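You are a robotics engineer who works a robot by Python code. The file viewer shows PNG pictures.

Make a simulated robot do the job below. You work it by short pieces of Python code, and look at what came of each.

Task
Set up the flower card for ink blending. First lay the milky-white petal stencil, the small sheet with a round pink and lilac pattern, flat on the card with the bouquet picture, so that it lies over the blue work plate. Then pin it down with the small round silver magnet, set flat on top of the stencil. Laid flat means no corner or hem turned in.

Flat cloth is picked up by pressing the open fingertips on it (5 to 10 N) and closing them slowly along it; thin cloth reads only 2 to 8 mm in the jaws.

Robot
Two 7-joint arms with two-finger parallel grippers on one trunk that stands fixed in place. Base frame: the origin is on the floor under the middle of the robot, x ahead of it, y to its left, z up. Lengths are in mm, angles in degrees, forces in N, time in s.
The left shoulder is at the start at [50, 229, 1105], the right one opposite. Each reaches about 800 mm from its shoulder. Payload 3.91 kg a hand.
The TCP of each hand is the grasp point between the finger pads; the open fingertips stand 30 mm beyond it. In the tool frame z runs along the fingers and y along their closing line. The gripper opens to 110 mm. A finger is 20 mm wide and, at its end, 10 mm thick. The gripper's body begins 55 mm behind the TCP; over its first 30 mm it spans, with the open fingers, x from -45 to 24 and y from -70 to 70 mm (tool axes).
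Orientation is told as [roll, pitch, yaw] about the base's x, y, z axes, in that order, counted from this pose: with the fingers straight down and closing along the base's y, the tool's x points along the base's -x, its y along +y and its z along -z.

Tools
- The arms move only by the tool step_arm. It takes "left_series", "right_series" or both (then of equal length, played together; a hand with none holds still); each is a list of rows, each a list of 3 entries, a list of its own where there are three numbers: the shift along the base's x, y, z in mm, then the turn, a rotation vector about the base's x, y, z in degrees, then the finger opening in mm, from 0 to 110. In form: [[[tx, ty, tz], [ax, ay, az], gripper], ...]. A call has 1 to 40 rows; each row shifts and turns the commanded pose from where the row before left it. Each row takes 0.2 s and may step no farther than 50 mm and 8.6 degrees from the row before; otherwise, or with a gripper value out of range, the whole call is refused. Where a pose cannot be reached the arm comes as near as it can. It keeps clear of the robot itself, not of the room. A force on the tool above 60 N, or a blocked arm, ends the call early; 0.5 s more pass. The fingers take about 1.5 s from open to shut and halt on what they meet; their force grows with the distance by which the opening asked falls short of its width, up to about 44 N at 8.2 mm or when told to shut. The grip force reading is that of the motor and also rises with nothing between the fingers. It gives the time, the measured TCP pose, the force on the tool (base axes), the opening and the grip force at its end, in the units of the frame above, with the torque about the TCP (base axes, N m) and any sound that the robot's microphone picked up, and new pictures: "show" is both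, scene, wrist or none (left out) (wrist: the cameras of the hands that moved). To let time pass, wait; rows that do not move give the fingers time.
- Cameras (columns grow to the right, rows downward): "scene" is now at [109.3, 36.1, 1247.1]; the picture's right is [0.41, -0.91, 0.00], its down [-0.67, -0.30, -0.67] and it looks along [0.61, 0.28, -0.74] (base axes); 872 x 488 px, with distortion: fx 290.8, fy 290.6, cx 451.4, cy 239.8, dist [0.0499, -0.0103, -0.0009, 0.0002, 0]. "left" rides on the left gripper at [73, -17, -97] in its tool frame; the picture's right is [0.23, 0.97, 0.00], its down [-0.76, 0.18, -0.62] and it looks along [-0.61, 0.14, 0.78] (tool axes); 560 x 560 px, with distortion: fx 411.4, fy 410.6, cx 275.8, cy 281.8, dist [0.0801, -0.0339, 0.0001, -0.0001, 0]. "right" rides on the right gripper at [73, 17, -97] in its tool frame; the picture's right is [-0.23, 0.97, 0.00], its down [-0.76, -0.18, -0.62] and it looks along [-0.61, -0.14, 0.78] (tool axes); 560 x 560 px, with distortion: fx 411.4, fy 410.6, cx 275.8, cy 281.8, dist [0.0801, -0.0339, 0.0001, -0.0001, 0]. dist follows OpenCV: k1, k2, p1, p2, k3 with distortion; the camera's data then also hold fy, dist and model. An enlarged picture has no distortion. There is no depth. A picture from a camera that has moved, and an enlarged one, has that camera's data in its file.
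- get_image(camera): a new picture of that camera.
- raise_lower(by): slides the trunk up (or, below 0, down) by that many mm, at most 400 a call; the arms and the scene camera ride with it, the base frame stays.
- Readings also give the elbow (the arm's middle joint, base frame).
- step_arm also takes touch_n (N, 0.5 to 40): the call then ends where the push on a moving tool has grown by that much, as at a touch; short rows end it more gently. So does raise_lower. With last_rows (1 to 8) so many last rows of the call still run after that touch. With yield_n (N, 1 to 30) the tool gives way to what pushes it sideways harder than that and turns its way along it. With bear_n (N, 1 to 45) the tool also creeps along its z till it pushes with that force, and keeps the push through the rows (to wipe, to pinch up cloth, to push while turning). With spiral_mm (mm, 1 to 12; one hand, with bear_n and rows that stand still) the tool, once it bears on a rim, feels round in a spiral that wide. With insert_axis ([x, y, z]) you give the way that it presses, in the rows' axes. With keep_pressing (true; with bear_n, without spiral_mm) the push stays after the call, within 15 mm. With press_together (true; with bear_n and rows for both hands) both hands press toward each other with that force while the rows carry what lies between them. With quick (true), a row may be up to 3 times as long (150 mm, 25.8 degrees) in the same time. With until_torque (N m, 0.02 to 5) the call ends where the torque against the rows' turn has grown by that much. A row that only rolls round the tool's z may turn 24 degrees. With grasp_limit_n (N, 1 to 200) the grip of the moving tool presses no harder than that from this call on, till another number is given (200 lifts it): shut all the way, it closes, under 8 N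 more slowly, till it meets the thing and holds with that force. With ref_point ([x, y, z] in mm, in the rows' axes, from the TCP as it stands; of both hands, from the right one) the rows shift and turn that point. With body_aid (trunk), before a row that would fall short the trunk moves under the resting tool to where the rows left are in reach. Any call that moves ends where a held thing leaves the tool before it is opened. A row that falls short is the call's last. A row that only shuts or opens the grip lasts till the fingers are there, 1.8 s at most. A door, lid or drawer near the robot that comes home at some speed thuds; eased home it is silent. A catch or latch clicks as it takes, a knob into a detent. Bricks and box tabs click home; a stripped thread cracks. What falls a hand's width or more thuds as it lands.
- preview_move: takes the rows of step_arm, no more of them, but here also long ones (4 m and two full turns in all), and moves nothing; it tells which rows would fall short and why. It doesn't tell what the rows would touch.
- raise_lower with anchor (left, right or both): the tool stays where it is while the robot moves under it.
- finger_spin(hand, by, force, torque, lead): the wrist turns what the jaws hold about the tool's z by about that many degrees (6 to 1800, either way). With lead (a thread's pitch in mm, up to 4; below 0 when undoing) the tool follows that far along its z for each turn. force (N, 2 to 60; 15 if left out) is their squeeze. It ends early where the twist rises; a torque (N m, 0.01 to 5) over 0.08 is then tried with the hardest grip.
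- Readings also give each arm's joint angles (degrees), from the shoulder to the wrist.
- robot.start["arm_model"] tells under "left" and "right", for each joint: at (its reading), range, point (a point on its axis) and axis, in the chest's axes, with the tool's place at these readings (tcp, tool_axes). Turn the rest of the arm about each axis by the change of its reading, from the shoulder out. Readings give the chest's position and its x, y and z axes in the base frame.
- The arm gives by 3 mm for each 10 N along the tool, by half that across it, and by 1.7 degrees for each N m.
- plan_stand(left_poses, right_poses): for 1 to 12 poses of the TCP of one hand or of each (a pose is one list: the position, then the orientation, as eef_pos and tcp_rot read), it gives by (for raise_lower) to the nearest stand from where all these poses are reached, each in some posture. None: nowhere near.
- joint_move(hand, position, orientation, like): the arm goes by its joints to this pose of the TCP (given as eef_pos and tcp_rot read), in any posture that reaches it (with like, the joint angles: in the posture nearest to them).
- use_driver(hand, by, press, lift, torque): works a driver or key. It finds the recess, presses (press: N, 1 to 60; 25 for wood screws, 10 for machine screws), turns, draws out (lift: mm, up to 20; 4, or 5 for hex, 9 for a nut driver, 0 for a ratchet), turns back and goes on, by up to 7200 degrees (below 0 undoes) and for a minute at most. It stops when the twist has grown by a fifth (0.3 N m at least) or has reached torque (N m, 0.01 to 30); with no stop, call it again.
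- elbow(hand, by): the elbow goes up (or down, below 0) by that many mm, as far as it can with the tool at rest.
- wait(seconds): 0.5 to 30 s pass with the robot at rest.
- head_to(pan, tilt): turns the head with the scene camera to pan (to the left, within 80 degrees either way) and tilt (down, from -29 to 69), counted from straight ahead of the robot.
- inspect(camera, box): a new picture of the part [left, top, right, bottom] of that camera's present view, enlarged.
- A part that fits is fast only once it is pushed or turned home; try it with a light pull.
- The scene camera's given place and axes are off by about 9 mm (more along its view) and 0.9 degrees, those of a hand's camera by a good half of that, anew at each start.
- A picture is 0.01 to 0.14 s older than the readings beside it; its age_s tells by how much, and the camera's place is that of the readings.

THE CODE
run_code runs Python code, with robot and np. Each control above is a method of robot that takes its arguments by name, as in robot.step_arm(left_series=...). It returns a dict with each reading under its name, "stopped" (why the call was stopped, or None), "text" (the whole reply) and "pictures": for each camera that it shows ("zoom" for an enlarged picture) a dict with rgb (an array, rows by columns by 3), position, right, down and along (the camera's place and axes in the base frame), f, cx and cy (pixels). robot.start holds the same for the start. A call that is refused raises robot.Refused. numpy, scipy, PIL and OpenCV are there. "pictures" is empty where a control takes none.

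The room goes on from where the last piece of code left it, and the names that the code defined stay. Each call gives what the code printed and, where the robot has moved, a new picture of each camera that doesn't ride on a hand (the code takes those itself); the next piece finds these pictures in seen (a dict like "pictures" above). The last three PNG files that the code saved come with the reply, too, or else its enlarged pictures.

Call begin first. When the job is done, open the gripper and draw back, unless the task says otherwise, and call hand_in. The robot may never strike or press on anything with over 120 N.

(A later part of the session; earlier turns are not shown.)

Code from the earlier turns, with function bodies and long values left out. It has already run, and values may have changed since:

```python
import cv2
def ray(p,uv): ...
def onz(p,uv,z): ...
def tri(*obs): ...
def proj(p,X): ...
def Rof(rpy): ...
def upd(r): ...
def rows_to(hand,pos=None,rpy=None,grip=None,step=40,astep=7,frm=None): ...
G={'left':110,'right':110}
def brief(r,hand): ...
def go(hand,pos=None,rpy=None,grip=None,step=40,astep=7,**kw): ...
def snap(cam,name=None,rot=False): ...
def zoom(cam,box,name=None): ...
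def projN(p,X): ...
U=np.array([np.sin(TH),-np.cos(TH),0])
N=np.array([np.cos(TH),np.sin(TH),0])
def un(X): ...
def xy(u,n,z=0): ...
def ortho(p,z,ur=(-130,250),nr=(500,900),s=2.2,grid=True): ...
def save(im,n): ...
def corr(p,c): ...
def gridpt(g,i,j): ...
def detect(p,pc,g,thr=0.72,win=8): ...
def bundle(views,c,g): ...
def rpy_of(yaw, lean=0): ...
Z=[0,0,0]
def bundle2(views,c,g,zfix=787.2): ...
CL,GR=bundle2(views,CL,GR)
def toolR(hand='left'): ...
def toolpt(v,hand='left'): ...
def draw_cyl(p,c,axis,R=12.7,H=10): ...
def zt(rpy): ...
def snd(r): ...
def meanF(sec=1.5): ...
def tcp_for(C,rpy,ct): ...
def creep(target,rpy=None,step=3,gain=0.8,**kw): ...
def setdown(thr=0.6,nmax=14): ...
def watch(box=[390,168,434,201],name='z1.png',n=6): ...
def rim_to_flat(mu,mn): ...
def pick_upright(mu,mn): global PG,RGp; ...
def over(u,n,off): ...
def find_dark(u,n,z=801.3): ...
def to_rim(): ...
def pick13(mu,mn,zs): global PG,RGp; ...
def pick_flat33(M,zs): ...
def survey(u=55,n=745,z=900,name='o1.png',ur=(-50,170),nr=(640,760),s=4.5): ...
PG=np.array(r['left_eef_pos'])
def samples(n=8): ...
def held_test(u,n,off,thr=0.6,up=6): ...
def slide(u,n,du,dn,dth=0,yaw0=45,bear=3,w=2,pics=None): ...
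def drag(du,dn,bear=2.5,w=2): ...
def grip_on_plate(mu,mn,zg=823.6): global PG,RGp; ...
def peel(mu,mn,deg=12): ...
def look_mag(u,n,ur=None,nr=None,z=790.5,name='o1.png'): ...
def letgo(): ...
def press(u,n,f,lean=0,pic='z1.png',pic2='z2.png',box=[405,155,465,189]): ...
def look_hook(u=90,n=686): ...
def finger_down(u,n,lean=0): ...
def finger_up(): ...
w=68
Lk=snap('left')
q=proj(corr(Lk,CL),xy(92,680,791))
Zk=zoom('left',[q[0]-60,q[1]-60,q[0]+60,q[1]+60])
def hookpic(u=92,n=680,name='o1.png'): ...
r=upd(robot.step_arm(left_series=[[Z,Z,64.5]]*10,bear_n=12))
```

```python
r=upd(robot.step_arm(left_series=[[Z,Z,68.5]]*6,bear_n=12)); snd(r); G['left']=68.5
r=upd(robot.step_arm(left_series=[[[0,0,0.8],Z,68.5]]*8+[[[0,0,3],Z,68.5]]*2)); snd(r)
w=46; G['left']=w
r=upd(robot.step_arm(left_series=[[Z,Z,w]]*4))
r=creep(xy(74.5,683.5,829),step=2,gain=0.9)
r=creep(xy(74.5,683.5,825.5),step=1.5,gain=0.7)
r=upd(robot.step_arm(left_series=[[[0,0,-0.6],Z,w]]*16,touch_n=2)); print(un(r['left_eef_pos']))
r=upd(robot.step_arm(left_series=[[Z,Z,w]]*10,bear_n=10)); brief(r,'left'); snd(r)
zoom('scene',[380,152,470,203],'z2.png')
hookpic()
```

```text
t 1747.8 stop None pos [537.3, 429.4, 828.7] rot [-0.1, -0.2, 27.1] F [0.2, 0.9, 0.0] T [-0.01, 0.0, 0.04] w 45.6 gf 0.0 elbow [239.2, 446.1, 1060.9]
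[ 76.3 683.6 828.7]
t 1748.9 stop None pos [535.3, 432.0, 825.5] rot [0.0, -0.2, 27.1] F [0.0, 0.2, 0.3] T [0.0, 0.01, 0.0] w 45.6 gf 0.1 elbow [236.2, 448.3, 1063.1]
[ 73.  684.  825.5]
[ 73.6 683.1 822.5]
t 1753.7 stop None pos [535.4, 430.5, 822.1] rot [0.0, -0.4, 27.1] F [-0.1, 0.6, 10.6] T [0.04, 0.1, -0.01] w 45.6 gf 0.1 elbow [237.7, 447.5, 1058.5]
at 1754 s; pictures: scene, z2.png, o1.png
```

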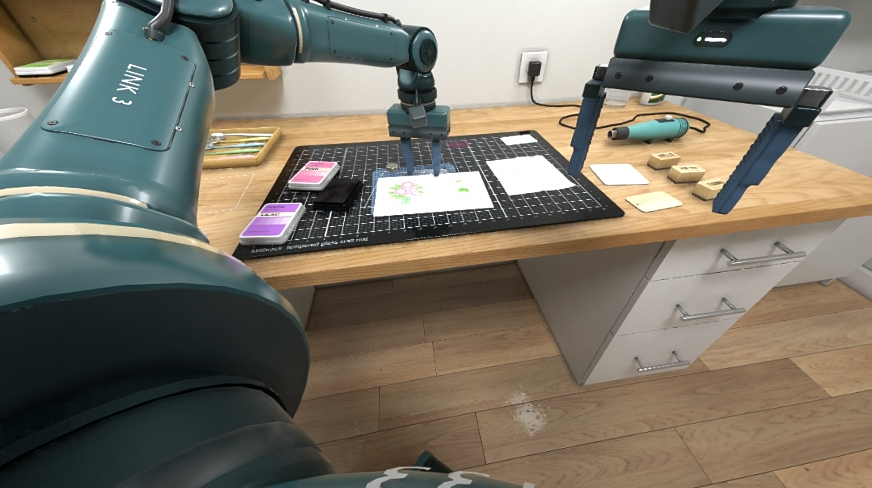

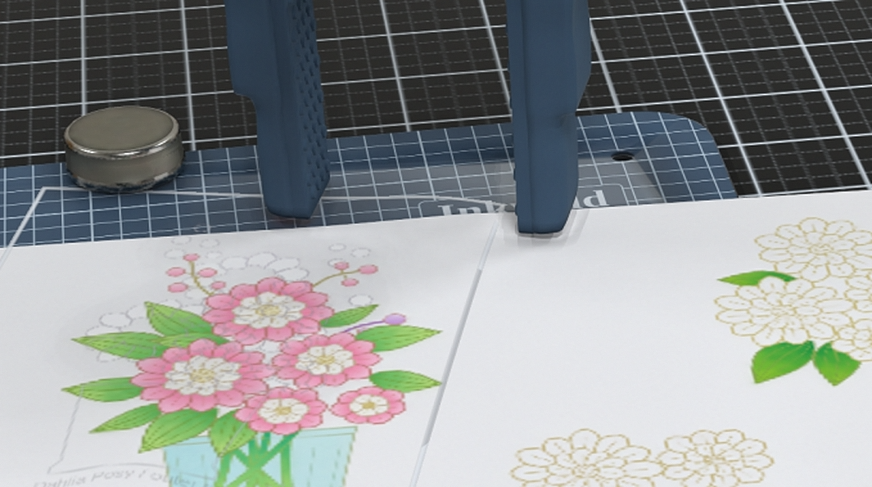

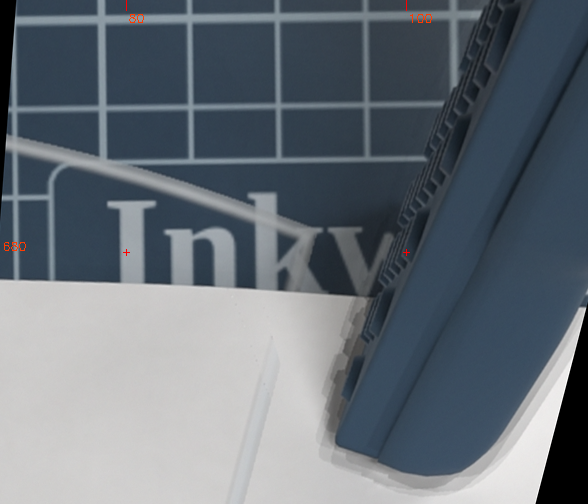

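```python
r=upd(robot.step_arm(left_series=[[Z,Z,42]]*10,bear_n=10)); brief(r,'left'); snd(r); G['left']=42
zoom('scene',[380,152,470,203],'z2.png')
hookpic()
```

```text
t 1755.9 stop None pos [536.9, 430.6, 821.8] rot [0.0, -0.2, 27.2] F [0.2, 0.9, 10.0] T [0.04, 0.15, -0.04] w 42.5 gf 3.0 elbow [237.4, 444.9, 1057.3]
at 1756 s; pictures: scene, z2.png, o1.png
```

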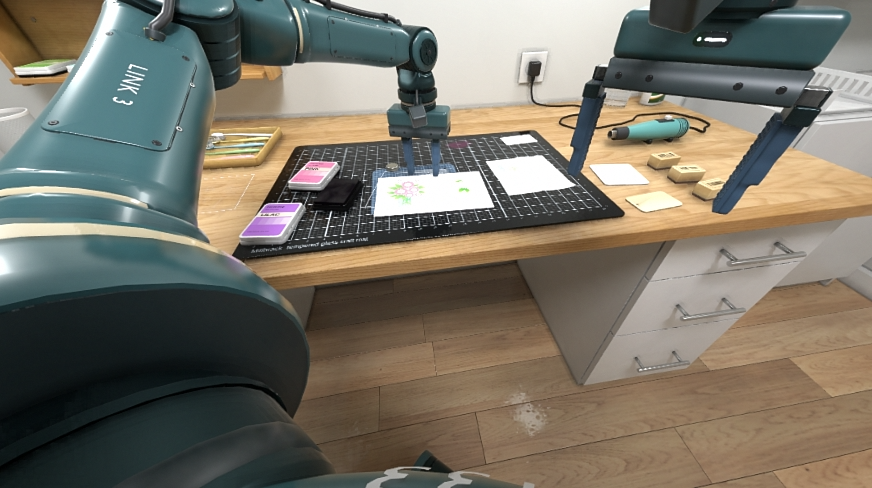

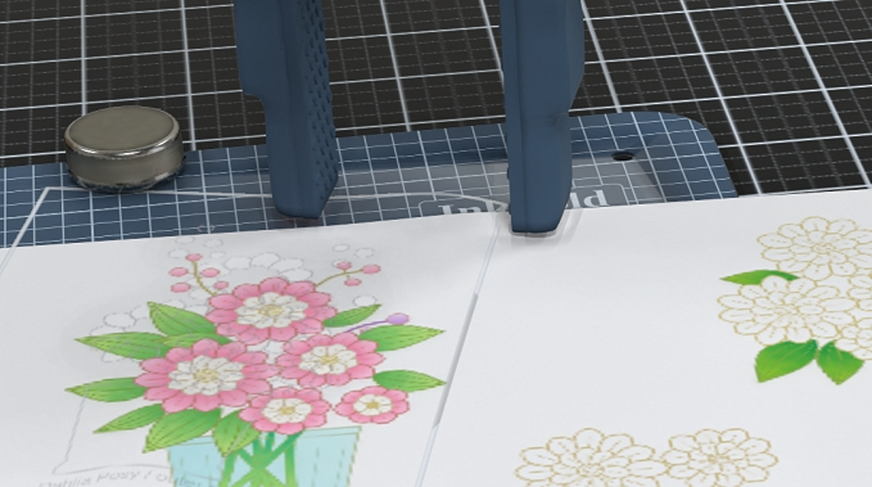

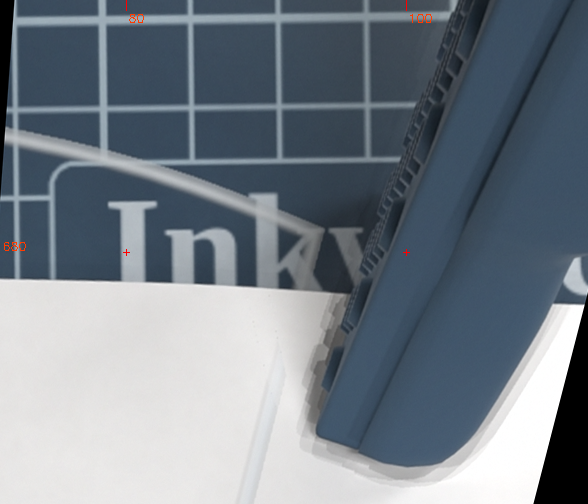

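```python
r=upd(robot.step_arm(left_series=[[Z,Z,46]]*6,bear_n=10)); snd(r); G['left']=46
r=upd(robot.step_arm(left_series=[[[0,0,0.8],Z,46]]*8+[[[0,0,5],Z,46]]*5)); snd(r)
r=go('left',xy(10,706,852),rpy_of(45,13),grip=70,step=8,astep=4)
look_mag(5,700,ur=(-35,50),nr=(670,740))
ps=zoom('scene',[360,150,500,222],'z1.png')
save(ortho(ps,791,(-55,215),(535,760),3.6),'o2.png')
```

```text
t 1762.6 stop None pos [507.4, 492.2, 853.9] rot [-0.2, -12.7, 44.6] F [-0.2, -0.2, 0.5] T [-0.01, 0.0, 0.01] w 70.3 gf 0.0 elbow [177.3, 479.8, 1073.4]
at 1763 s; pictures: scene, o1.png, z1.png, o2.png
```

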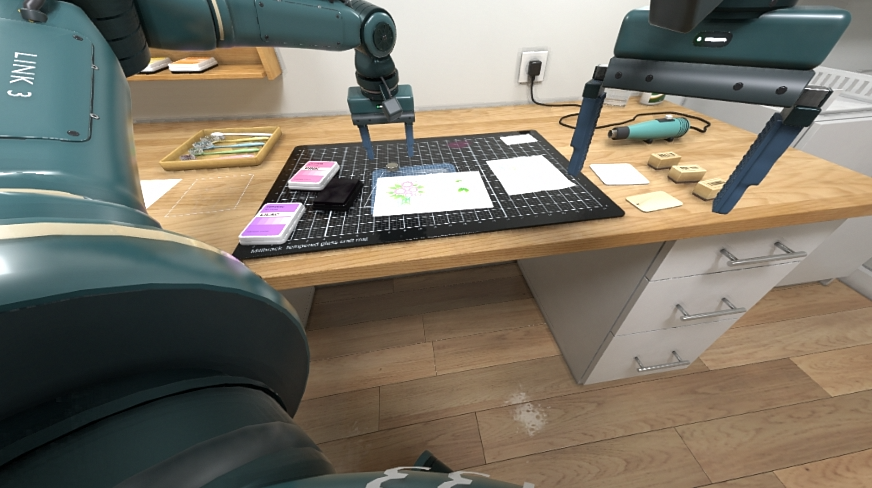

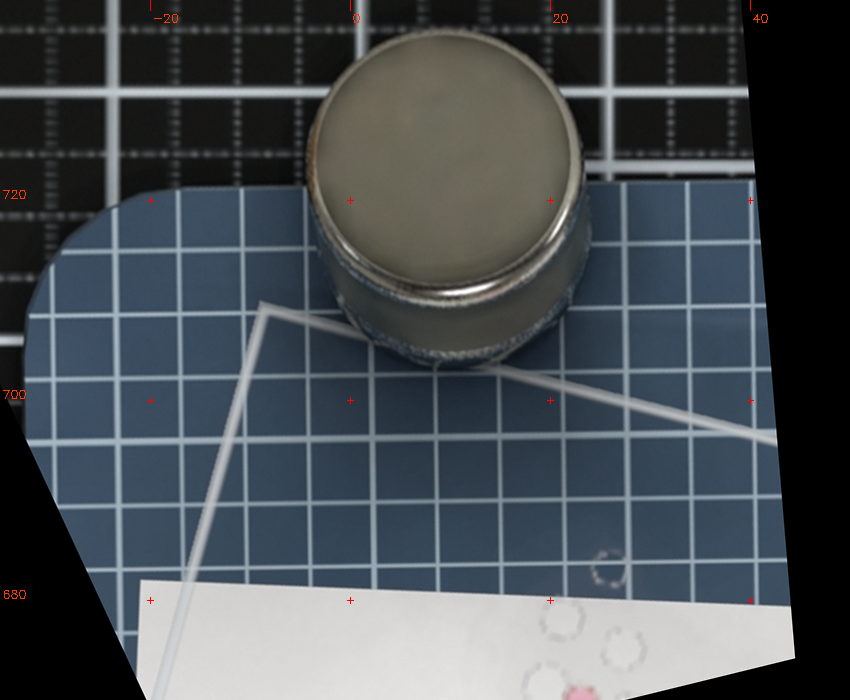

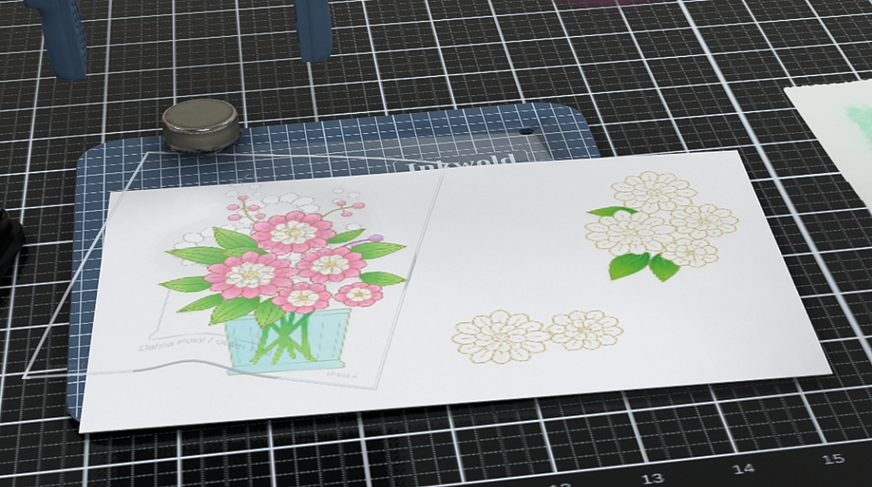

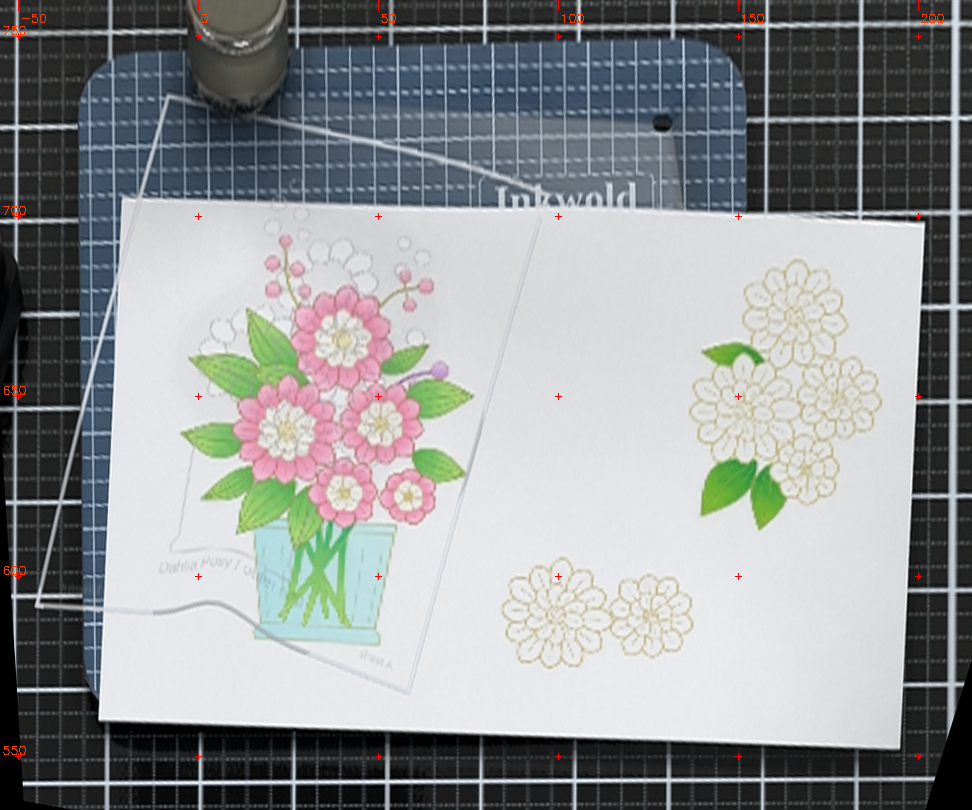

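```python
off=grip_on_plate(11.0,716.5)
peel(11.0,716.5)
def put(u,n,off):
    tu,tn=u-off[0],n-off[1]
    r=go('left',xy(tu,tn,836),rpy_of(45,13),step=5,astep=2); snd(r)
    r=creep(xy(tu,tn,832),step=2,gain=0.7)
    r=creep(xy(tu,tn,PG[2]+3.5),step=1.5,gain=0.6)
    print(setdown(0.5,16))
put(0,699.5,off)
look_mag(0,696)
```

```text
t 1763.9 stop None pos [511.3, 498.7, 837.8] rot [0.1, -13.2, 45.2] F [0.3, -0.2, -0.8] T [-0.03, 0.03, -0.01] w 52.0 gf 0.0 elbow [184.7, 479.7, 1070.1]
t 1765.0 stop None pos [511.6, 496.9, 831.2] rot [0.2, -13.0, 45.4] F [-0.2, 0.1, 0.1] T [0.0, 0.03, 0.03] w 50.8 gf 0.0 elbow [184.0, 479.5, 1064.0]
[ 10.4 713.1 831.2]
t 1767.0 stop None pos [510.7, 496.4, 824.5] rot [0.2, -13.0, 45.4] F [0.6, 0.0, 0.1] T [-0.01, 0.02, 0.0] w 50.8 gf 0.0 elbow [184.6, 480.7, 1061.6]
[ 10.1 712.1 824.5]
t 1769.8 stop None pos [510.7, 496.3, 824.6] rot [0.2, -13.0, 45.4] F [-0.2, -0.1, -0.8] T [0.02, 0.02, 0.0] w 25.8 gf 14.8 elbow [184.6, 480.7, 1061.6]
PG [ 10.2 712.1 824.6]
None [  9.4 705.8 825. ] [ 0.   0.2 -0.1]
[ 10.3 704.8 828.6] [ 0.2  0.1 -0.3]
t 1778.6 stop None pos [511.1, 498.8, 838.6] rot [0.0, -13.1, 45.0] F [0.0, 0.0, -0.6] T [-0.01, 0.03, 0.03] w 25.8 gf 14.4 elbow [185.7, 482.1, 1068.0]
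t 1779.8 stop None pos [491.8, 491.9, 834.2] rot [0.0, -13.1, 45.0] F [-0.4, -0.1, -0.3] T [0.02, -0.01, 0.02] w 25.8 gf 14.5 elbow [162.6, 488.3, 1064.1]
t 1780.7 stop None pos [489.6, 492.0, 832.3] rot [0.0, -13.1, 45.0] F [-0.1, -0.8, -0.1] T [0.05, -0.01, 0.02] w 25.8 gf 14.7 elbow [163.7, 490.7, 1067.5]
[ -1.7 694.1 832.3]
t 1781.8 stop None pos [491.1, 491.5, 828.6] rot [0.0, -13.1, 45.0] F [0.2, -0.9, -1.1] T [-0.04, -0.03, -0.01] w 25.8 gf 14.8 elbow [163.8, 489.6, 1062.9]
[ -0.3 694.8 828.6]
[ -0.3 694.8 828.7] [-0.05, -0.04, 0.1]
[ -2.1 695.2 827.5] [0.12, -0.04, -0.06]
[ -1.4 694.8 827.1] [0.0, -0.2, -0.38]
[ -1.4 694.8 827.2] [0.0, -0.15, -0.47]
[ -1.  693.5 825.9] [0.03, -0.13, -0.33]
[ -1.  693.5 825.9] [0.01, 0.05, -0.08]
[ -0.8 693.5 825.3] [0.09, 0.04, 0.86]
True
at 1792 s; pictures: scene, o1.png
```

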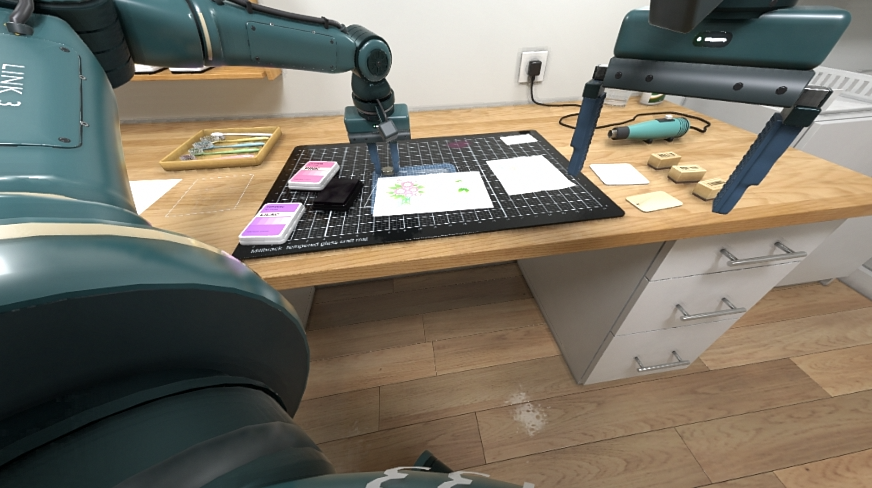

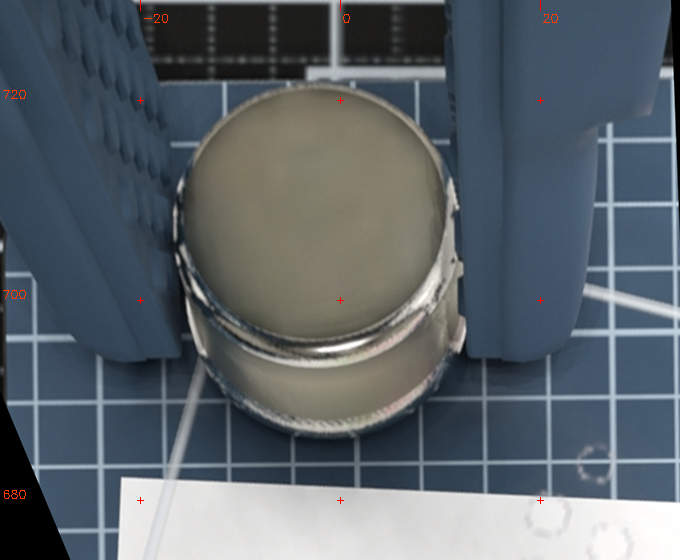

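```python
r=upd(robot.step_arm(left_series=[[Z,Z,w] for w in (20,24,30,30,30)])); snd(r); G['left']=30; brief(r,'left')
watch([369,155,409,185])
```

```text
t 1793.5 stop None pos [489.2, 492.2, 823.9] rot [0.0, -13.2, 45.0] F [-0.3, -0.2, 0.3] T [-0.02, 0.0, 0.02] w 30.0 gf 0.0 elbow [164.2, 493.8, 1064.6]
at 1798 s; pictures: scene, z1.png
```

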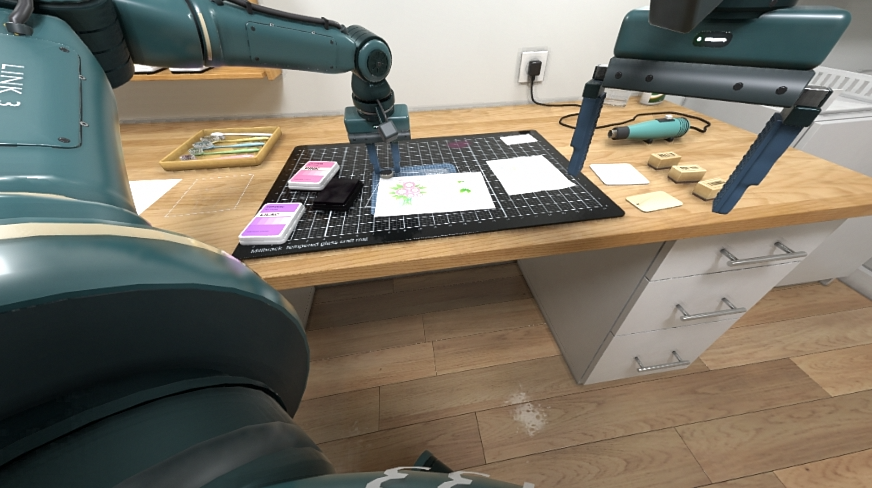

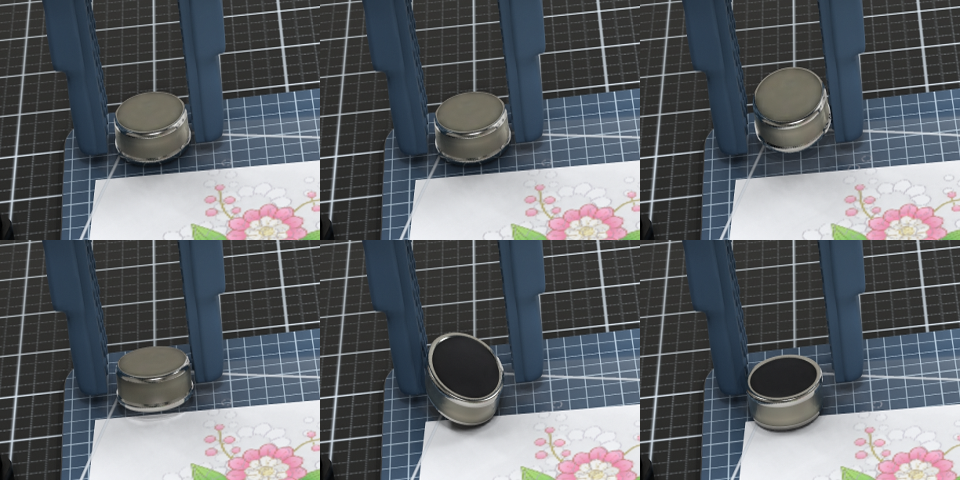

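```python
r=upd(robot.step_arm(left_series=[[Z,Z,w] for w in (34,40,46,50,50)])); snd(r); G['left']=50
r=upd(robot.step_arm(left_series=[[[0,0,4],Z,50]]*6)); snd(r)
look_mag(-3,680,z=800.8,ur=(-35,30),nr=(655,715))
ps=zoom('scene',[360,150,500,222],'z1.png')
```

```text
at 1801 s; pictures: scene, o1.png, z1.png
```

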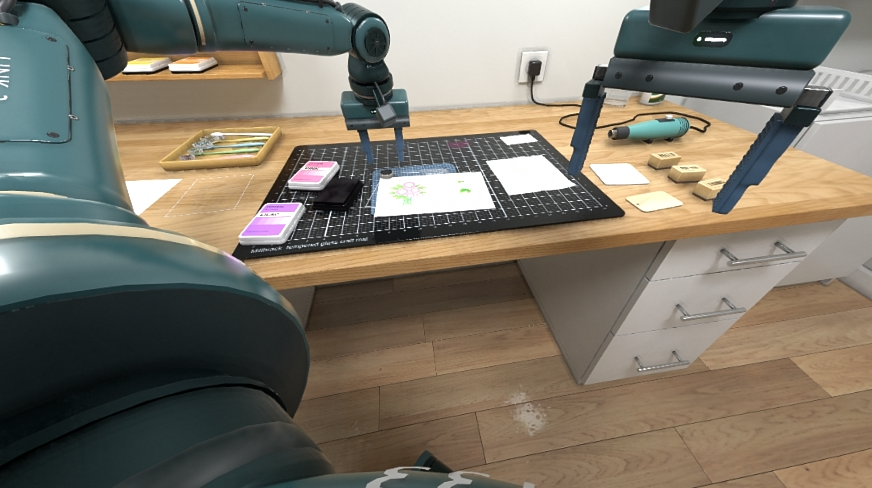

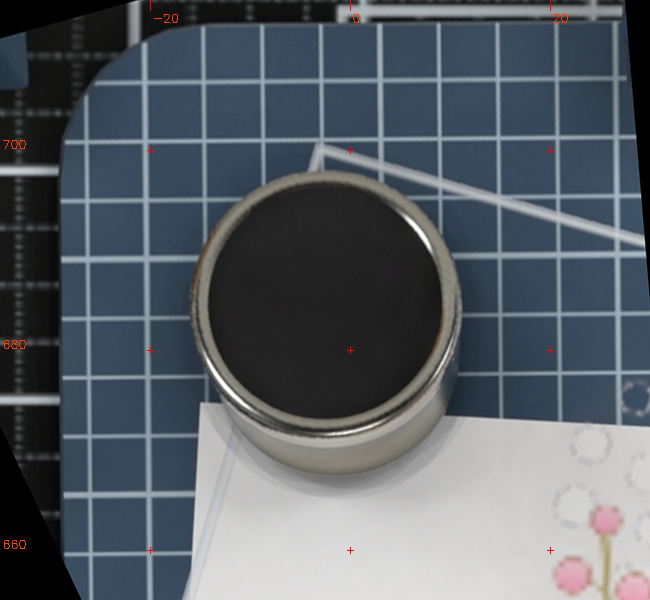

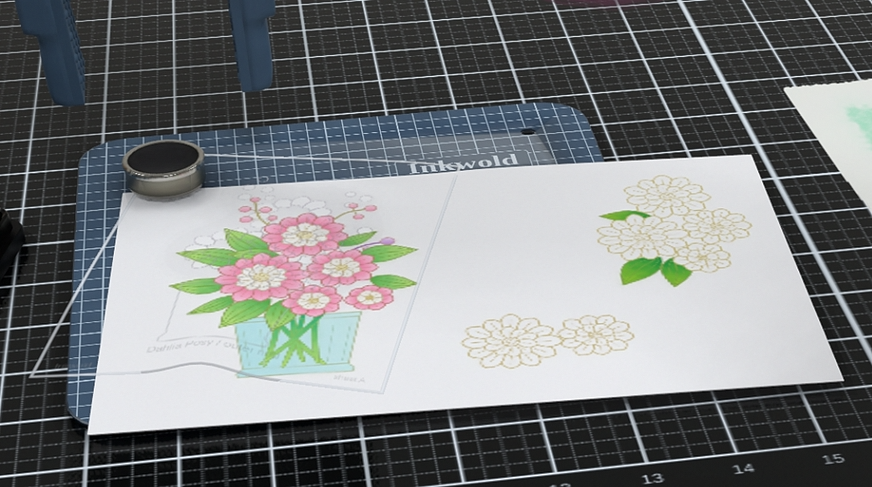

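```python
off=pick13(-2.5,685.0,790.8); print(off,un(PG))
r=go('left',xy(12,575,860),rpy_of(45,13),step=10); snd(r)
look_mag(12,566,z=791,ur=(-35,65),nr=(535,600))
```

```text
t 1801.8 stop None pos [479.2, 483.7, 841.7] rot [-0.1, -12.8, 44.9] F [0.5, 0.2, -0.2] T [0.01, 0.04, -0.03] w 50.0 gf 0.1 elbow [153.2, 493.3, 1068.7]
t 1803.1 stop None pos [478.3, 483.2, 830.8] rot [0.0, -12.8, 44.9] F [-0.3, -0.2, -0.2] T [-0.02, 0.0, 0.0] w 50.0 gf 0.0 elbow [156.4, 495.4, 1065.1]
[ -3.5 679.9 830.8]
t 1805.1 stop None pos [479.5, 483.9, 823.9] rot [-0.1, -12.8, 44.9] F [-0.2, 0.8, 0.7] T [0.02, 0.02, -0.03] w 50.0 gf 0.0 elbow [157.9, 492.9, 1064.0]
[ -3.1 681.2 823.9]
t 1807.7 stop None pos [479.5, 483.9, 823.9] rot [0.0, -12.8, 44.9] F [-0.3, 0.1, -0.6] T [0.0, -0.01, -0.01] w 25.5 gf 17.3 elbow [157.9, 492.9, 1064.0]
t 1808.8 stop None pos [479.6, 484.8, 836.8] rot [-0.1, -12.8, 44.9] F [0.2, -0.1, -0.8] T [0.0, -0.03, -0.01] w 25.5 gf 16.9 elbow [154.7, 491.8, 1067.0]
[1.  3.8] [ -3.1 681.2 823.9]
t 1811.7 stop None pos [413.2, 398.2, 858.6] rot [0.0, -12.8, 44.9] F [-0.8, -0.3, -1.4] T [-0.02, 0.01, 0.02] w 25.5 gf 17.1 elbow [113.4, 501.8, 1074.8]
at 1812 s; pictures: scene, o1.png
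```

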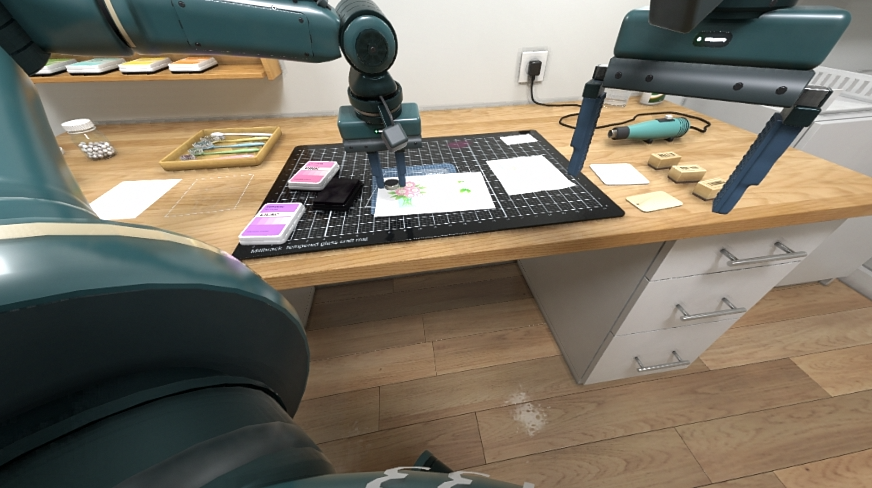

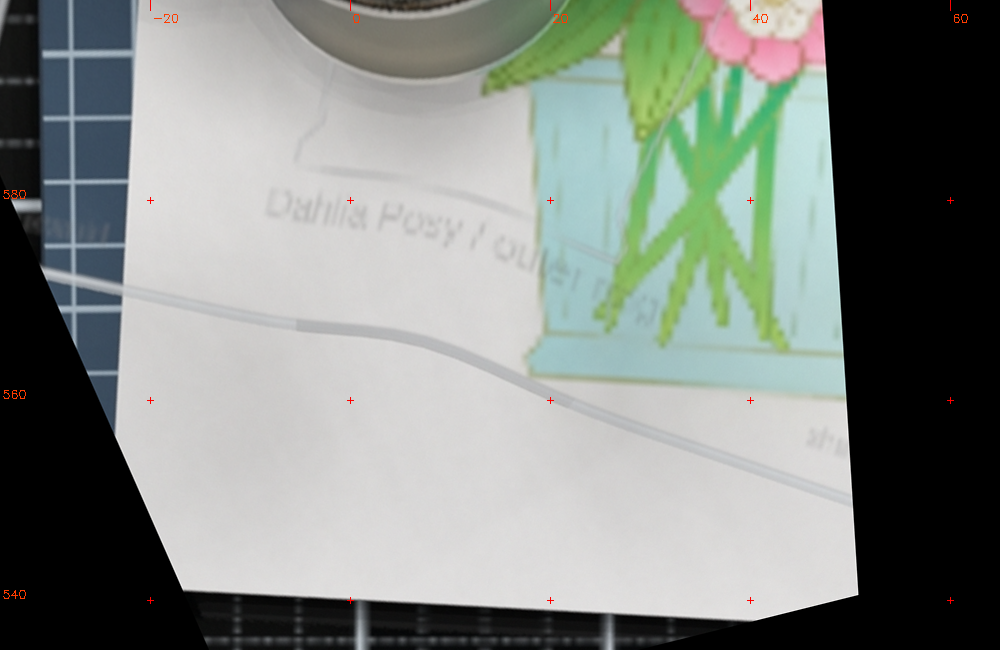

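```python
tu,tn=10.6-off[0],572.2-off[1]
r=go('left',xy(tu,tn,840),rpy_of(45,13),step=5,astep=2)
r=creep(xy(tu,tn,834),step=2,gain=0.7)
r=creep(xy(tu,tn,828),step=1.5,gain=0.6)
print(setdown(1.0,16))
BX=[378,190,408,212]
def both():
    a=zoom('scene',BX)
    Lk=snap('left'); q=proj(corr(Lk,CL),xy(10.6,572,798))
    Zk=zoom('left',[q[0]-70,q[1]-70,q[0]+70,q[1]+70])
    return a,corr(Zk,CL)
A=both()
r=upd(robot.step_arm(left_series=[[Z,Z,w] for w in (20,24,30,34,34)])); snd(r); G['left']=34
r=upd(robot.wait(seconds=2))
B=both()
save(np.hstack([A[0]['rgb'][:,150:720],B[0]['rgb'][:,150:720]]),'z1.png')
save(np.hstack([ortho(p[1],801,(-12,34),(548,594),10) for p in (A,B)]),'o1.png')
```

```text
t 1812.8 stop None pos [410.2, 394.3, 841.2] rot [0.1, -13.4, 44.8] F [-0.9, 0.2, -1.1] T [0.02, 0.01, 0.01] w 25.5 gf 17.1 elbow [116.0, 507.3, 1069.2]
t 1814.1 stop None pos [410.2, 394.0, 833.7] rot [0.0, -13.4, 44.8] F [-0.1, -0.8, -0.7] T [0.01, -0.02, -0.02] w 25.5 gf 16.4 elbow [118.5, 504.9, 1065.7]
[ 11.5 568.7 833.7]
t 1815.4 stop None pos [408.5, 396.4, 827.7] rot [0.1, -13.4, 44.8] F [-0.5, -0.1, -0.3] T [-0.04, 0.05, -0.04] w 25.5 gf 16.8 elbow [116.3, 508.1, 1064.0]
[  8.6 569.2 827.7]
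[  9.8 569.2 827.5] [-0.19, 0.19, 0.01]
[  9.6 569.6 823.2] [0.04, -0.11, 0.19]
[  9.6 569.6 823.2] [0.07, -0.19, -0.13]
[  8.9 567.9 825. ] [-0.22, -0.06, 0.4]
[  8.9 567.9 824.3] [0.29, 0.55, 0.65]
[  7.7 569.6 823.8] [0.21, 0.01, 1.63]
True
at 1829 s; pictures: scene, z1.png, o1.png
```

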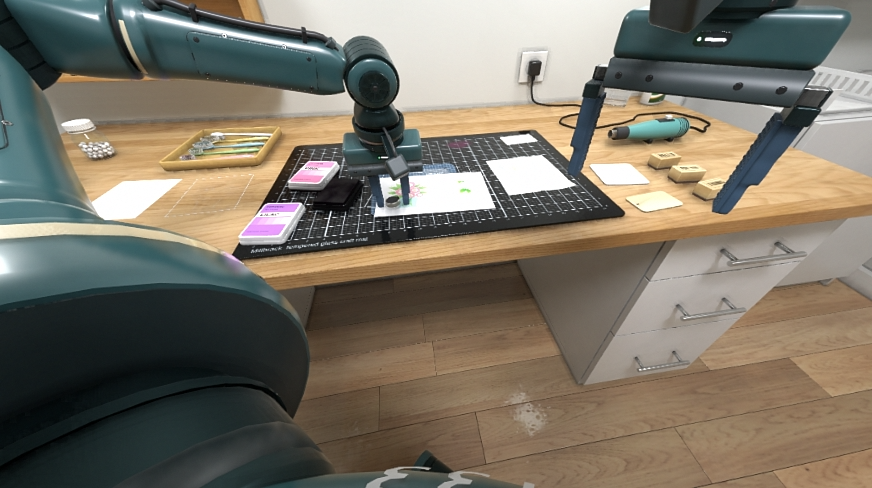

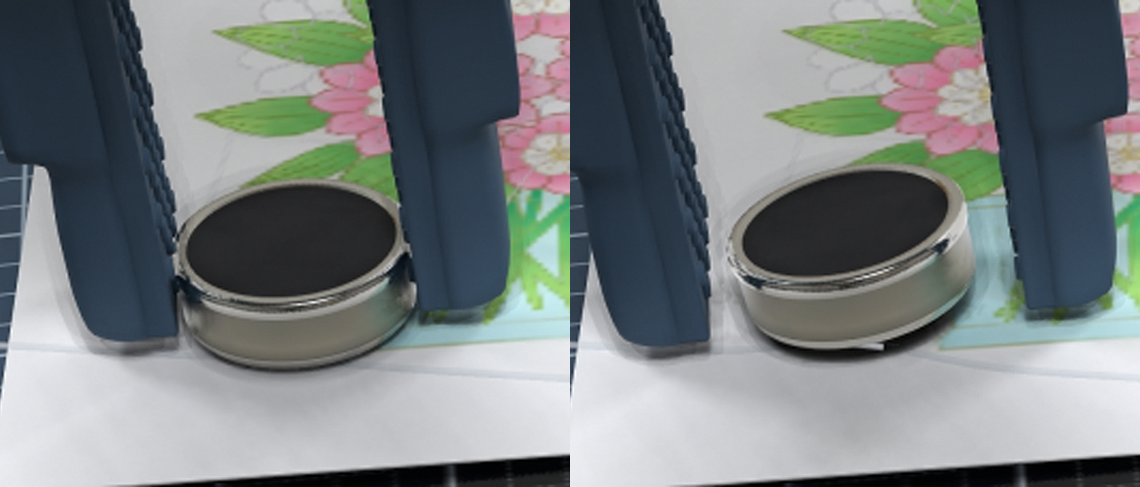

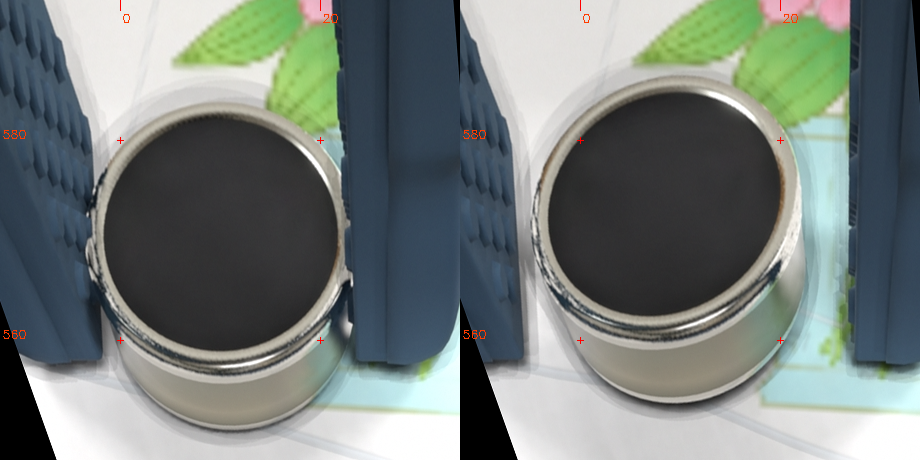

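```python
from scipy.optimize import least_squares
from scipy.ndimage import map_coordinates
def circ_pts(p,R,k=72):
    c=xy(p[0],p[1],p[2]); nz=np.array([0,0,1.])+p[3]*U+p[4]*N; nz/=np.linalg.norm(nz)
    e1=U-nz*(U@nz); e1/=np.linalg.norm(e1); e2=np.cross(nz,e1)
    a=np.linspace(0,2*np.pi,k,endpoint=False)
    return c+R*(np.cos(a)[:,None]*e1+np.sin(a)[:,None]*e2)
def fit_disc(P,u,n,z,R,rr=(9.5,13.5),name=None,sign=1):
    s=10; im=ortho(P,z,(u-22,u+22),(n-22,n+22),s,grid=False); g=cv2.GaussianBlur(im.astype('f4').mean(2),(0,0),1.0)
    c=np.array([220.,220.]); an=np.linspace(0,2*np.pi,120,endpoint=False); rs=np.arange(rr[0]*s,rr[1]*s,0.5)
    for it in range(3):
        pts=[]
        for a in an:
            pr=map_coordinates(g,[c[1]-rs*np.sin(a),c[0]+rs*np.cos(a)],order=1); d=sign*np.gradient(pr)
            th=0.5*d.max(); k=np.argmax(d>th)
            while k+1<len(d) and d[k+1]>d[k]: k+=1
            pts.append([c[0]+rs[k]*np.cos(a),c[1]-rs[k]*np.sin(a)])
        pts=np.array(pts,'f4'); keep=np.ones(len(pts),bool)
        for j in range(5):
            (ex,ey),(ea,eb),eang=cv2.fitEllipse(pts[keep]); t=np.radians(eang); Rm=np.array([[np.cos(t),np.sin(t)],[-np.sin(t),np.cos(t)]])
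            q=(pts-[ex,ey])@Rm.T; res=(np.hypot(q[:,0]/(ea/2),q[:,1]/(eb/2))-1)*115
            keep=np.abs(res)<max(1.5,2.0*np.median(np.abs(res)))
        c=np.array([ex,ey])
    W=xy(0,0,z)+(u-22+pts[keep,0]/s)[:,None]*U+(n+22-pts[keep,1]/s)[:,None]*N
    C=np.array(P['position'],float); D=W-C
    def res(p):
        cc=xy(p[0],p[1],p[2]); nz=np.array([0,0,1.])+p[3]*U+p[4]*N
        X=C+D*(((cc-C)@nz)/(D@nz))[:,None]; return np.linalg.norm(X-cc,axis=1)-R
    o=least_squares(res,[u,n,z,0,0],loss='soft_l1',f_scale=0.1); p=o.x
    if name:
        for x,y in pts[keep]: cv2.circle(im,(int(x),int(y)),1,(255,0,0),-1)
        save(im,name)
    print('centre',p[:3].round(2),'lean to +u,+n',np.degrees(np.arctan(p[3:])).round(1),'tilt',np.degrees(np.arctan(np.hypot(p[3],p[4]))).round(1),'rms',np.sqrt((o.fun**2).mean()).round(3),'n',keep.sum())
    return p
pa=fit_disc(A[1],10,571,801,11.6,name='o1.png'); pb=fit_disc(B[1],8.5,573.5,801,11.6,name='o2.png')
```

```text
centre [ 10.2 569.5 802. ] lean to +u,+n [0.1 0.4] tilt 0.5 rms 0.031 n 105
centre [  8.7 571.  803.7] lean to +u,+n [-5.9  3.6] tilt 6.9 rms 0.032 n 117
at 1829 s; pictures: o1.png, o2.png
```

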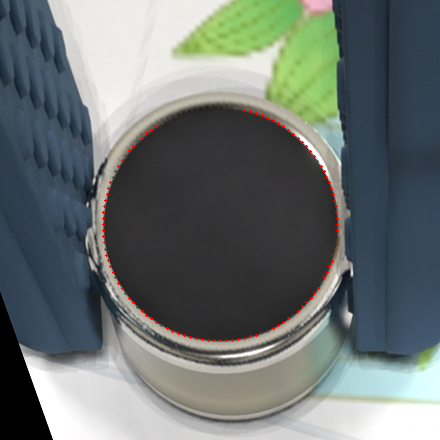

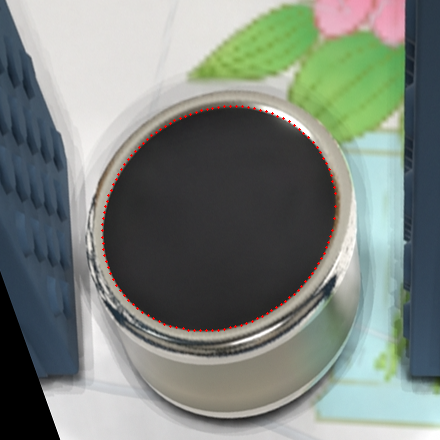

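```python
r=upd(robot.step_arm(left_series=[[[0,0,0.5],Z,34]]*2))
r=upd(robot.step_arm(left_series=[[Z,Z,w] for w in (31,28,25,21,15,15)],grasp_limit_n=18)); brief(r,'left'); snd(r); G['left']=15
r=upd(robot.step_arm(left_series=[[[0,0,3],Z,15]]*6)); snd(r); assert r['left_width']>24
r=go('left',xy(-5,775,842),rpy_of(45,13),step=10); snd(r); assert r['left_width']>24
r=creep(xy(-5,775,826),step=2,gain=0.5)
print(setdown(0.6,18))
r=upd(robot.step_arm(left_series=[[Z,Z,w] for w in (20,24,30,34,40,46,50,50)])); snd(r); G['left']=50
r=upd(robot.step_arm(left_series=[[[0,0,4],Z,50]]*6)); snd(r)
def wz(u,n,z,h=70):
    Lk=snap('left'); q=proj(corr(Lk,CL),xy(u,n,z))
    return corr(zoom('left',[q[0]-h,q[1]-h,q[0]+h,q[1]+h]),CL)
P=wz(-4,778,797); pm=fit_disc(P,-4,778,797.5,11.6,name='o1.png')
```

```text
t 1830.4 stop None pos [409.5, 396.7, 824.3] rot [0.1, -13.4, 44.8] F [0.6, 0.7, -0.3] T [0.06, -0.01, 0.0] w 26.1 gf 14.9 elbow [118.1, 507.7, 1064.9]
t 1836.6 stop None pos [544.2, 550.7, 842.0] rot [0.0, -13.2, 45.4] F [1.0, -0.1, 1.4] T [0.0, -0.03, 0.0] w 26.1 gf 15.4 elbow [221.3, 464.3, 1055.8]
t 1838.8 stop None pos [544.6, 550.5, 826.8] rot [0.0, -13.2, 45.4] F [-0.1, 0.4, -0.7] T [0.0, 0.01, 0.0] w 26.1 gf 15.6 elbow [219.7, 467.2, 1051.4]
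[ -4.2 774.4 826.8]
[ -5.  773.8 826.1] [-0.21, -0.09, 0.08]
[ -4.4 775.1 825. ] [0.14, 0.0, -0.1]
[ -4.4 775.1 825. ] [0.1, 0.2, -0.42]
[ -4.3 775.3 823.7] [-0.11, -0.05, -0.05]
[ -4.5 774.4 822.7] [-0.08, -0.03, -0.3]
[ -4.4 774.3 822.7] [0.11, -0.15, -0.4]
[ -4.4 774.3 822.7] [-0.12, 0.13, -0.4]
[ -4.6 775.9 822.6] [0.15, -0.06, -0.26]
[ -4.9 774.7 819.7] [0.05, -0.18, -0.02]
[ -4.9 774.7 819.7] [0.06, -0.03, -0.09]
[ -5.1 775.7 819.6] [0.22, -0.16, 0.87]
True
centre [ -4.7 777.4 798.6] lean to +u,+n [0.2 0. ] tilt 0.2 rms 0.03 n 106
at 1860 s; pictures: scene, o1.png
```

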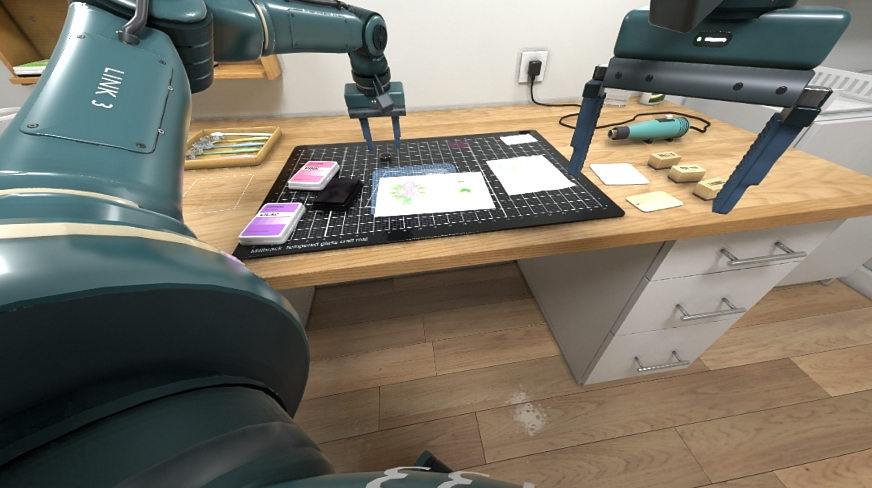

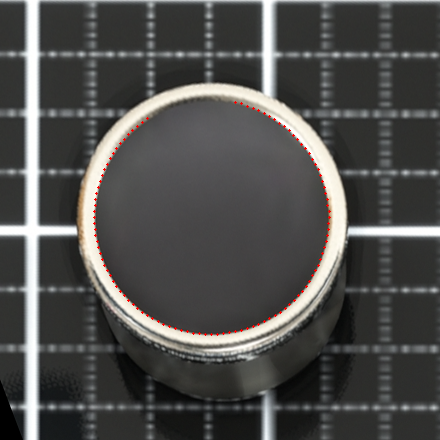

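```python
pick_flat33(np.array([-4.9,778.2]),787.2)
to_rim()
```

```text
t 1861.5 stop None pos [538.2, 546.9, 846.5] rot [-0.4, -32.8, 45.1] F [-0.2, -0.1, 0.4] T [0.02, -0.02, -0.02] w 49.6 gf 0.1 elbow [171.9, 484.1, 1069.2]
t 1863.4 stop None pos [538.4, 547.9, 826.7] rot [-0.2, -32.8, 45.1] F [0.2, 0.4, 0.0] T [0.0, -0.01, -0.02] w 49.6 gf 0.0 elbow [175.8, 485.9, 1065.3]
[ -6.7 768.1 826.7]
t 1866.2 stop None pos [539.1, 547.4, 819.1] rot [-0.3, -32.8, 45.1] F [0.1, -0.2, -0.7] T [0.01, 0.01, -0.02] w 49.6 gf 0.1 elbow [174.5, 484.2, 1063.4]
[ -5.9 768.3 819.1]
[ -5.7 768.3 818. ] [-0.4  0.1  0. ]
t 1869.9 stop None pos [539.2, 547.3, 818.0] rot [-0.2, -32.7, 45.1] F [-0.6, 1.0, 0.1] T [-0.01, 0.02, -0.01] w 25.5 gf 20.8 elbow [177.6, 488.1, 1065.1]
gripped at [ -5.7 768.3 818. ] wanted 767.908864061058 817.261868353498
t 1871.4 stop None pos [538.0, 548.0, 832.9] rot [-0.3, -32.7, 45.3] F [0.2, -0.7, -0.4] T [0.02, -0.02, 0.03] w 25.5 gf 21.0 elbow [174.2, 484.4, 1066.6]
t 1872.4 stop None pos [546.5, 558.8, 846.6] rot [0.3, -25.0, 44.5] F [0.9, 0.8, -0.8] T [-0.02, 0.0, -0.02] w 25.5 gf 21.0 elbow [193.8, 477.4, 1065.4]
t 1880.6 stop None pos [543.3, 557.0, 833.0] rot [0.4, 55.3, -134.4] F [0.7, -0.1, 0.1] T [0.01, -0.03, -0.01] w 25.5 gf 21.3 elbow [153.6, 505.3, 1036.4]
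t 1885.4 stop stopped in row 15 (left hand): the force on the tool changed by as much as was asked; the commanded pose now lies on the row's line, as far along as the tool got pos [542.8, 556.2, 814.3] rot [0.3, 55.4, -134.5] F [-0.9, 0.1, 1.4] T [0.01, -0.02, 0.01] w 25.7 gf 21.2 elbow [160.4, 505.3, 1033.5]
[ -9.6 802.  804.6]
t 1893.6 stop None pos [555.7, 571.6, 850.2] rot [0.2, 16.1, -134.7] F [0.3, 0.4, -0.7] T [-0.01, 0.0, 0.0] w 48.2 gf 0.1 elbow [226.0, 464.9, 1042.5]
at 1894 s; pictures: scene, o1.png
```

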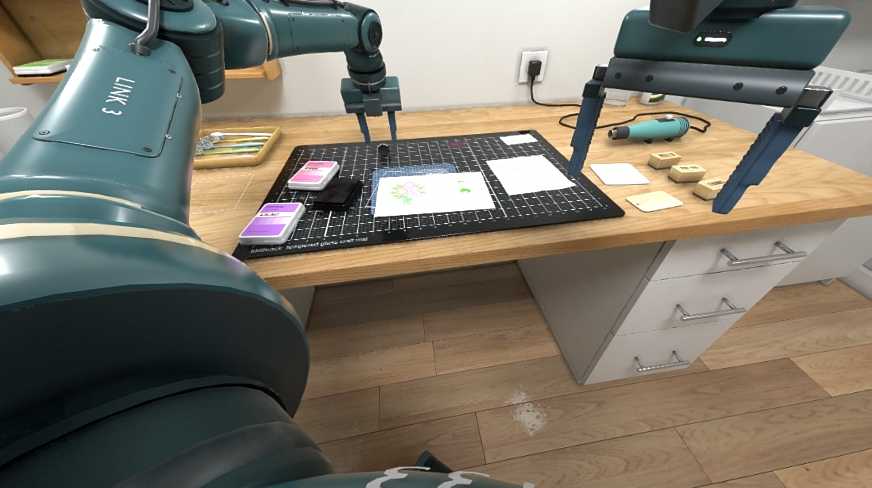

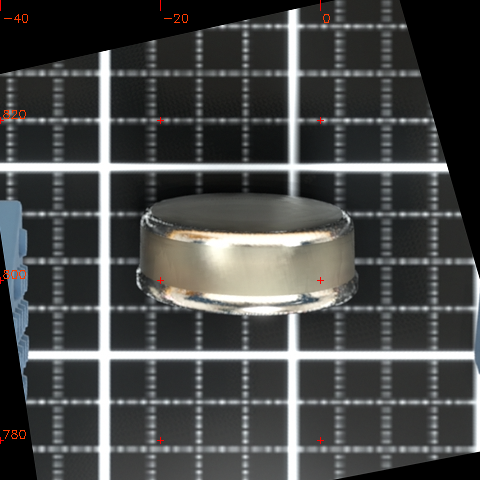

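```python
rim_to_flat(-9.3,803.6)
P=wz(-11,799,797); pm=fit_disc(P,-12,798.5,797.5,11.6,rr=(9,13),name='o2.png')
```

```text
t 1895.2 stop None pos [555.9, 569.6, 829.3] rot [0.2, 16.2, -134.8] F [0.4, -0.5, -0.4] T [0.04, 0.0, -0.02] w 48.2 gf 0.2 elbow [226.9, 466.2, 1038.1]
[ -9.7 795.8 829.3]
t 1897.6 stop None pos [558.1, 570.0, 821.0] rot [0.2, 16.2, -134.7] F [0.2, -0.4, 0.1] T [-0.02, 0.01, 0.02] w 48.2 gf 0.0 elbow [228.9, 463.1, 1034.7]
[ -8.4 797.7 821. ]
t 1900.2 stop None pos [558.2, 569.9, 821.0] rot [0.2, 16.2, -134.8] F [0.9, -0.1, -0.3] T [0.02, -0.02, 0.01] w 25.8 gf 19.0 elbow [228.9, 463.1, 1034.7]
[-0.1  0.  21.4]
t 1901.5 stop None pos [558.2, 568.5, 836.4] rot [0.2, 16.2, -134.8] F [0.0, 0.5, -0.3] T [0.01, -0.01, 0.02] w 25.8 gf 18.6 elbow [229.0, 463.5, 1038.2]
t 1904.8 stop None pos [546.4, 562.8, 827.5] rot [-0.6, 57.1, -135.5] F [0.3, -0.5, 0.5] T [-0.02, 0.02, 0.0] w 25.8 gf 18.6 elbow [159.7, 500.4, 1039.2]
t 1905.9 stop None pos [546.1, 565.2, 817.6] rot [-0.6, 57.1, -135.5] F [0.1, 0.6, 0.1] T [-0.03, 0.02, 0.02] w 25.8 gf 18.9 elbow [160.7, 504.8, 1035.3]
t 1909.0 stop stopped in row 13 (left hand): the force on the tool changed by as much as was asked; the commanded pose now lies on the row's line, as far along as the tool got pos [547.4, 564.1, 810.6] rot [-0.5, 57.1, -135.5] F [-0.6, -1.3, 0.1] T [0.0, 0.01, -0.01] w 25.8 gf 19.1 elbow [165.7, 502.5, 1035.4]
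[-11.8 803.9 798.9]
t 1911.5 stop None pos [546.2, 564.7, 811.1] rot [-0.5, 57.1, -135.5] F [-0.2, -0.1, 0.7] T [0.0, -0.03, -0.01] w 48.3 gf 0.0 elbow [165.6, 500.6, 1035.9]
t 1916.1 stop None pos [541.9, 555.0, 869.4] rot [0.2, 19.6, -135.0] F [0.3, 0.0, 0.2] T [0.01, 0.0, 0.04] w 48.3 gf 0.0 elbow [197.5, 475.2, 1064.8]
t 1920.9 stop None pos [551.6, 569.6, 848.0] rot [-0.1, -12.9, 44.7] F [0.0, 0.1, 0.0] T [0.04, 0.02, 0.01] w 48.3 gf 0.1 elbow [236.2, 445.4, 1059.6]
centre [-11.5 798.2 796.6] lean to +u,+n [-90.  90.] tilt 90.0 rms 0.391 n 79
at 1921 s; pictures: scene, o1.png, o2.png
```

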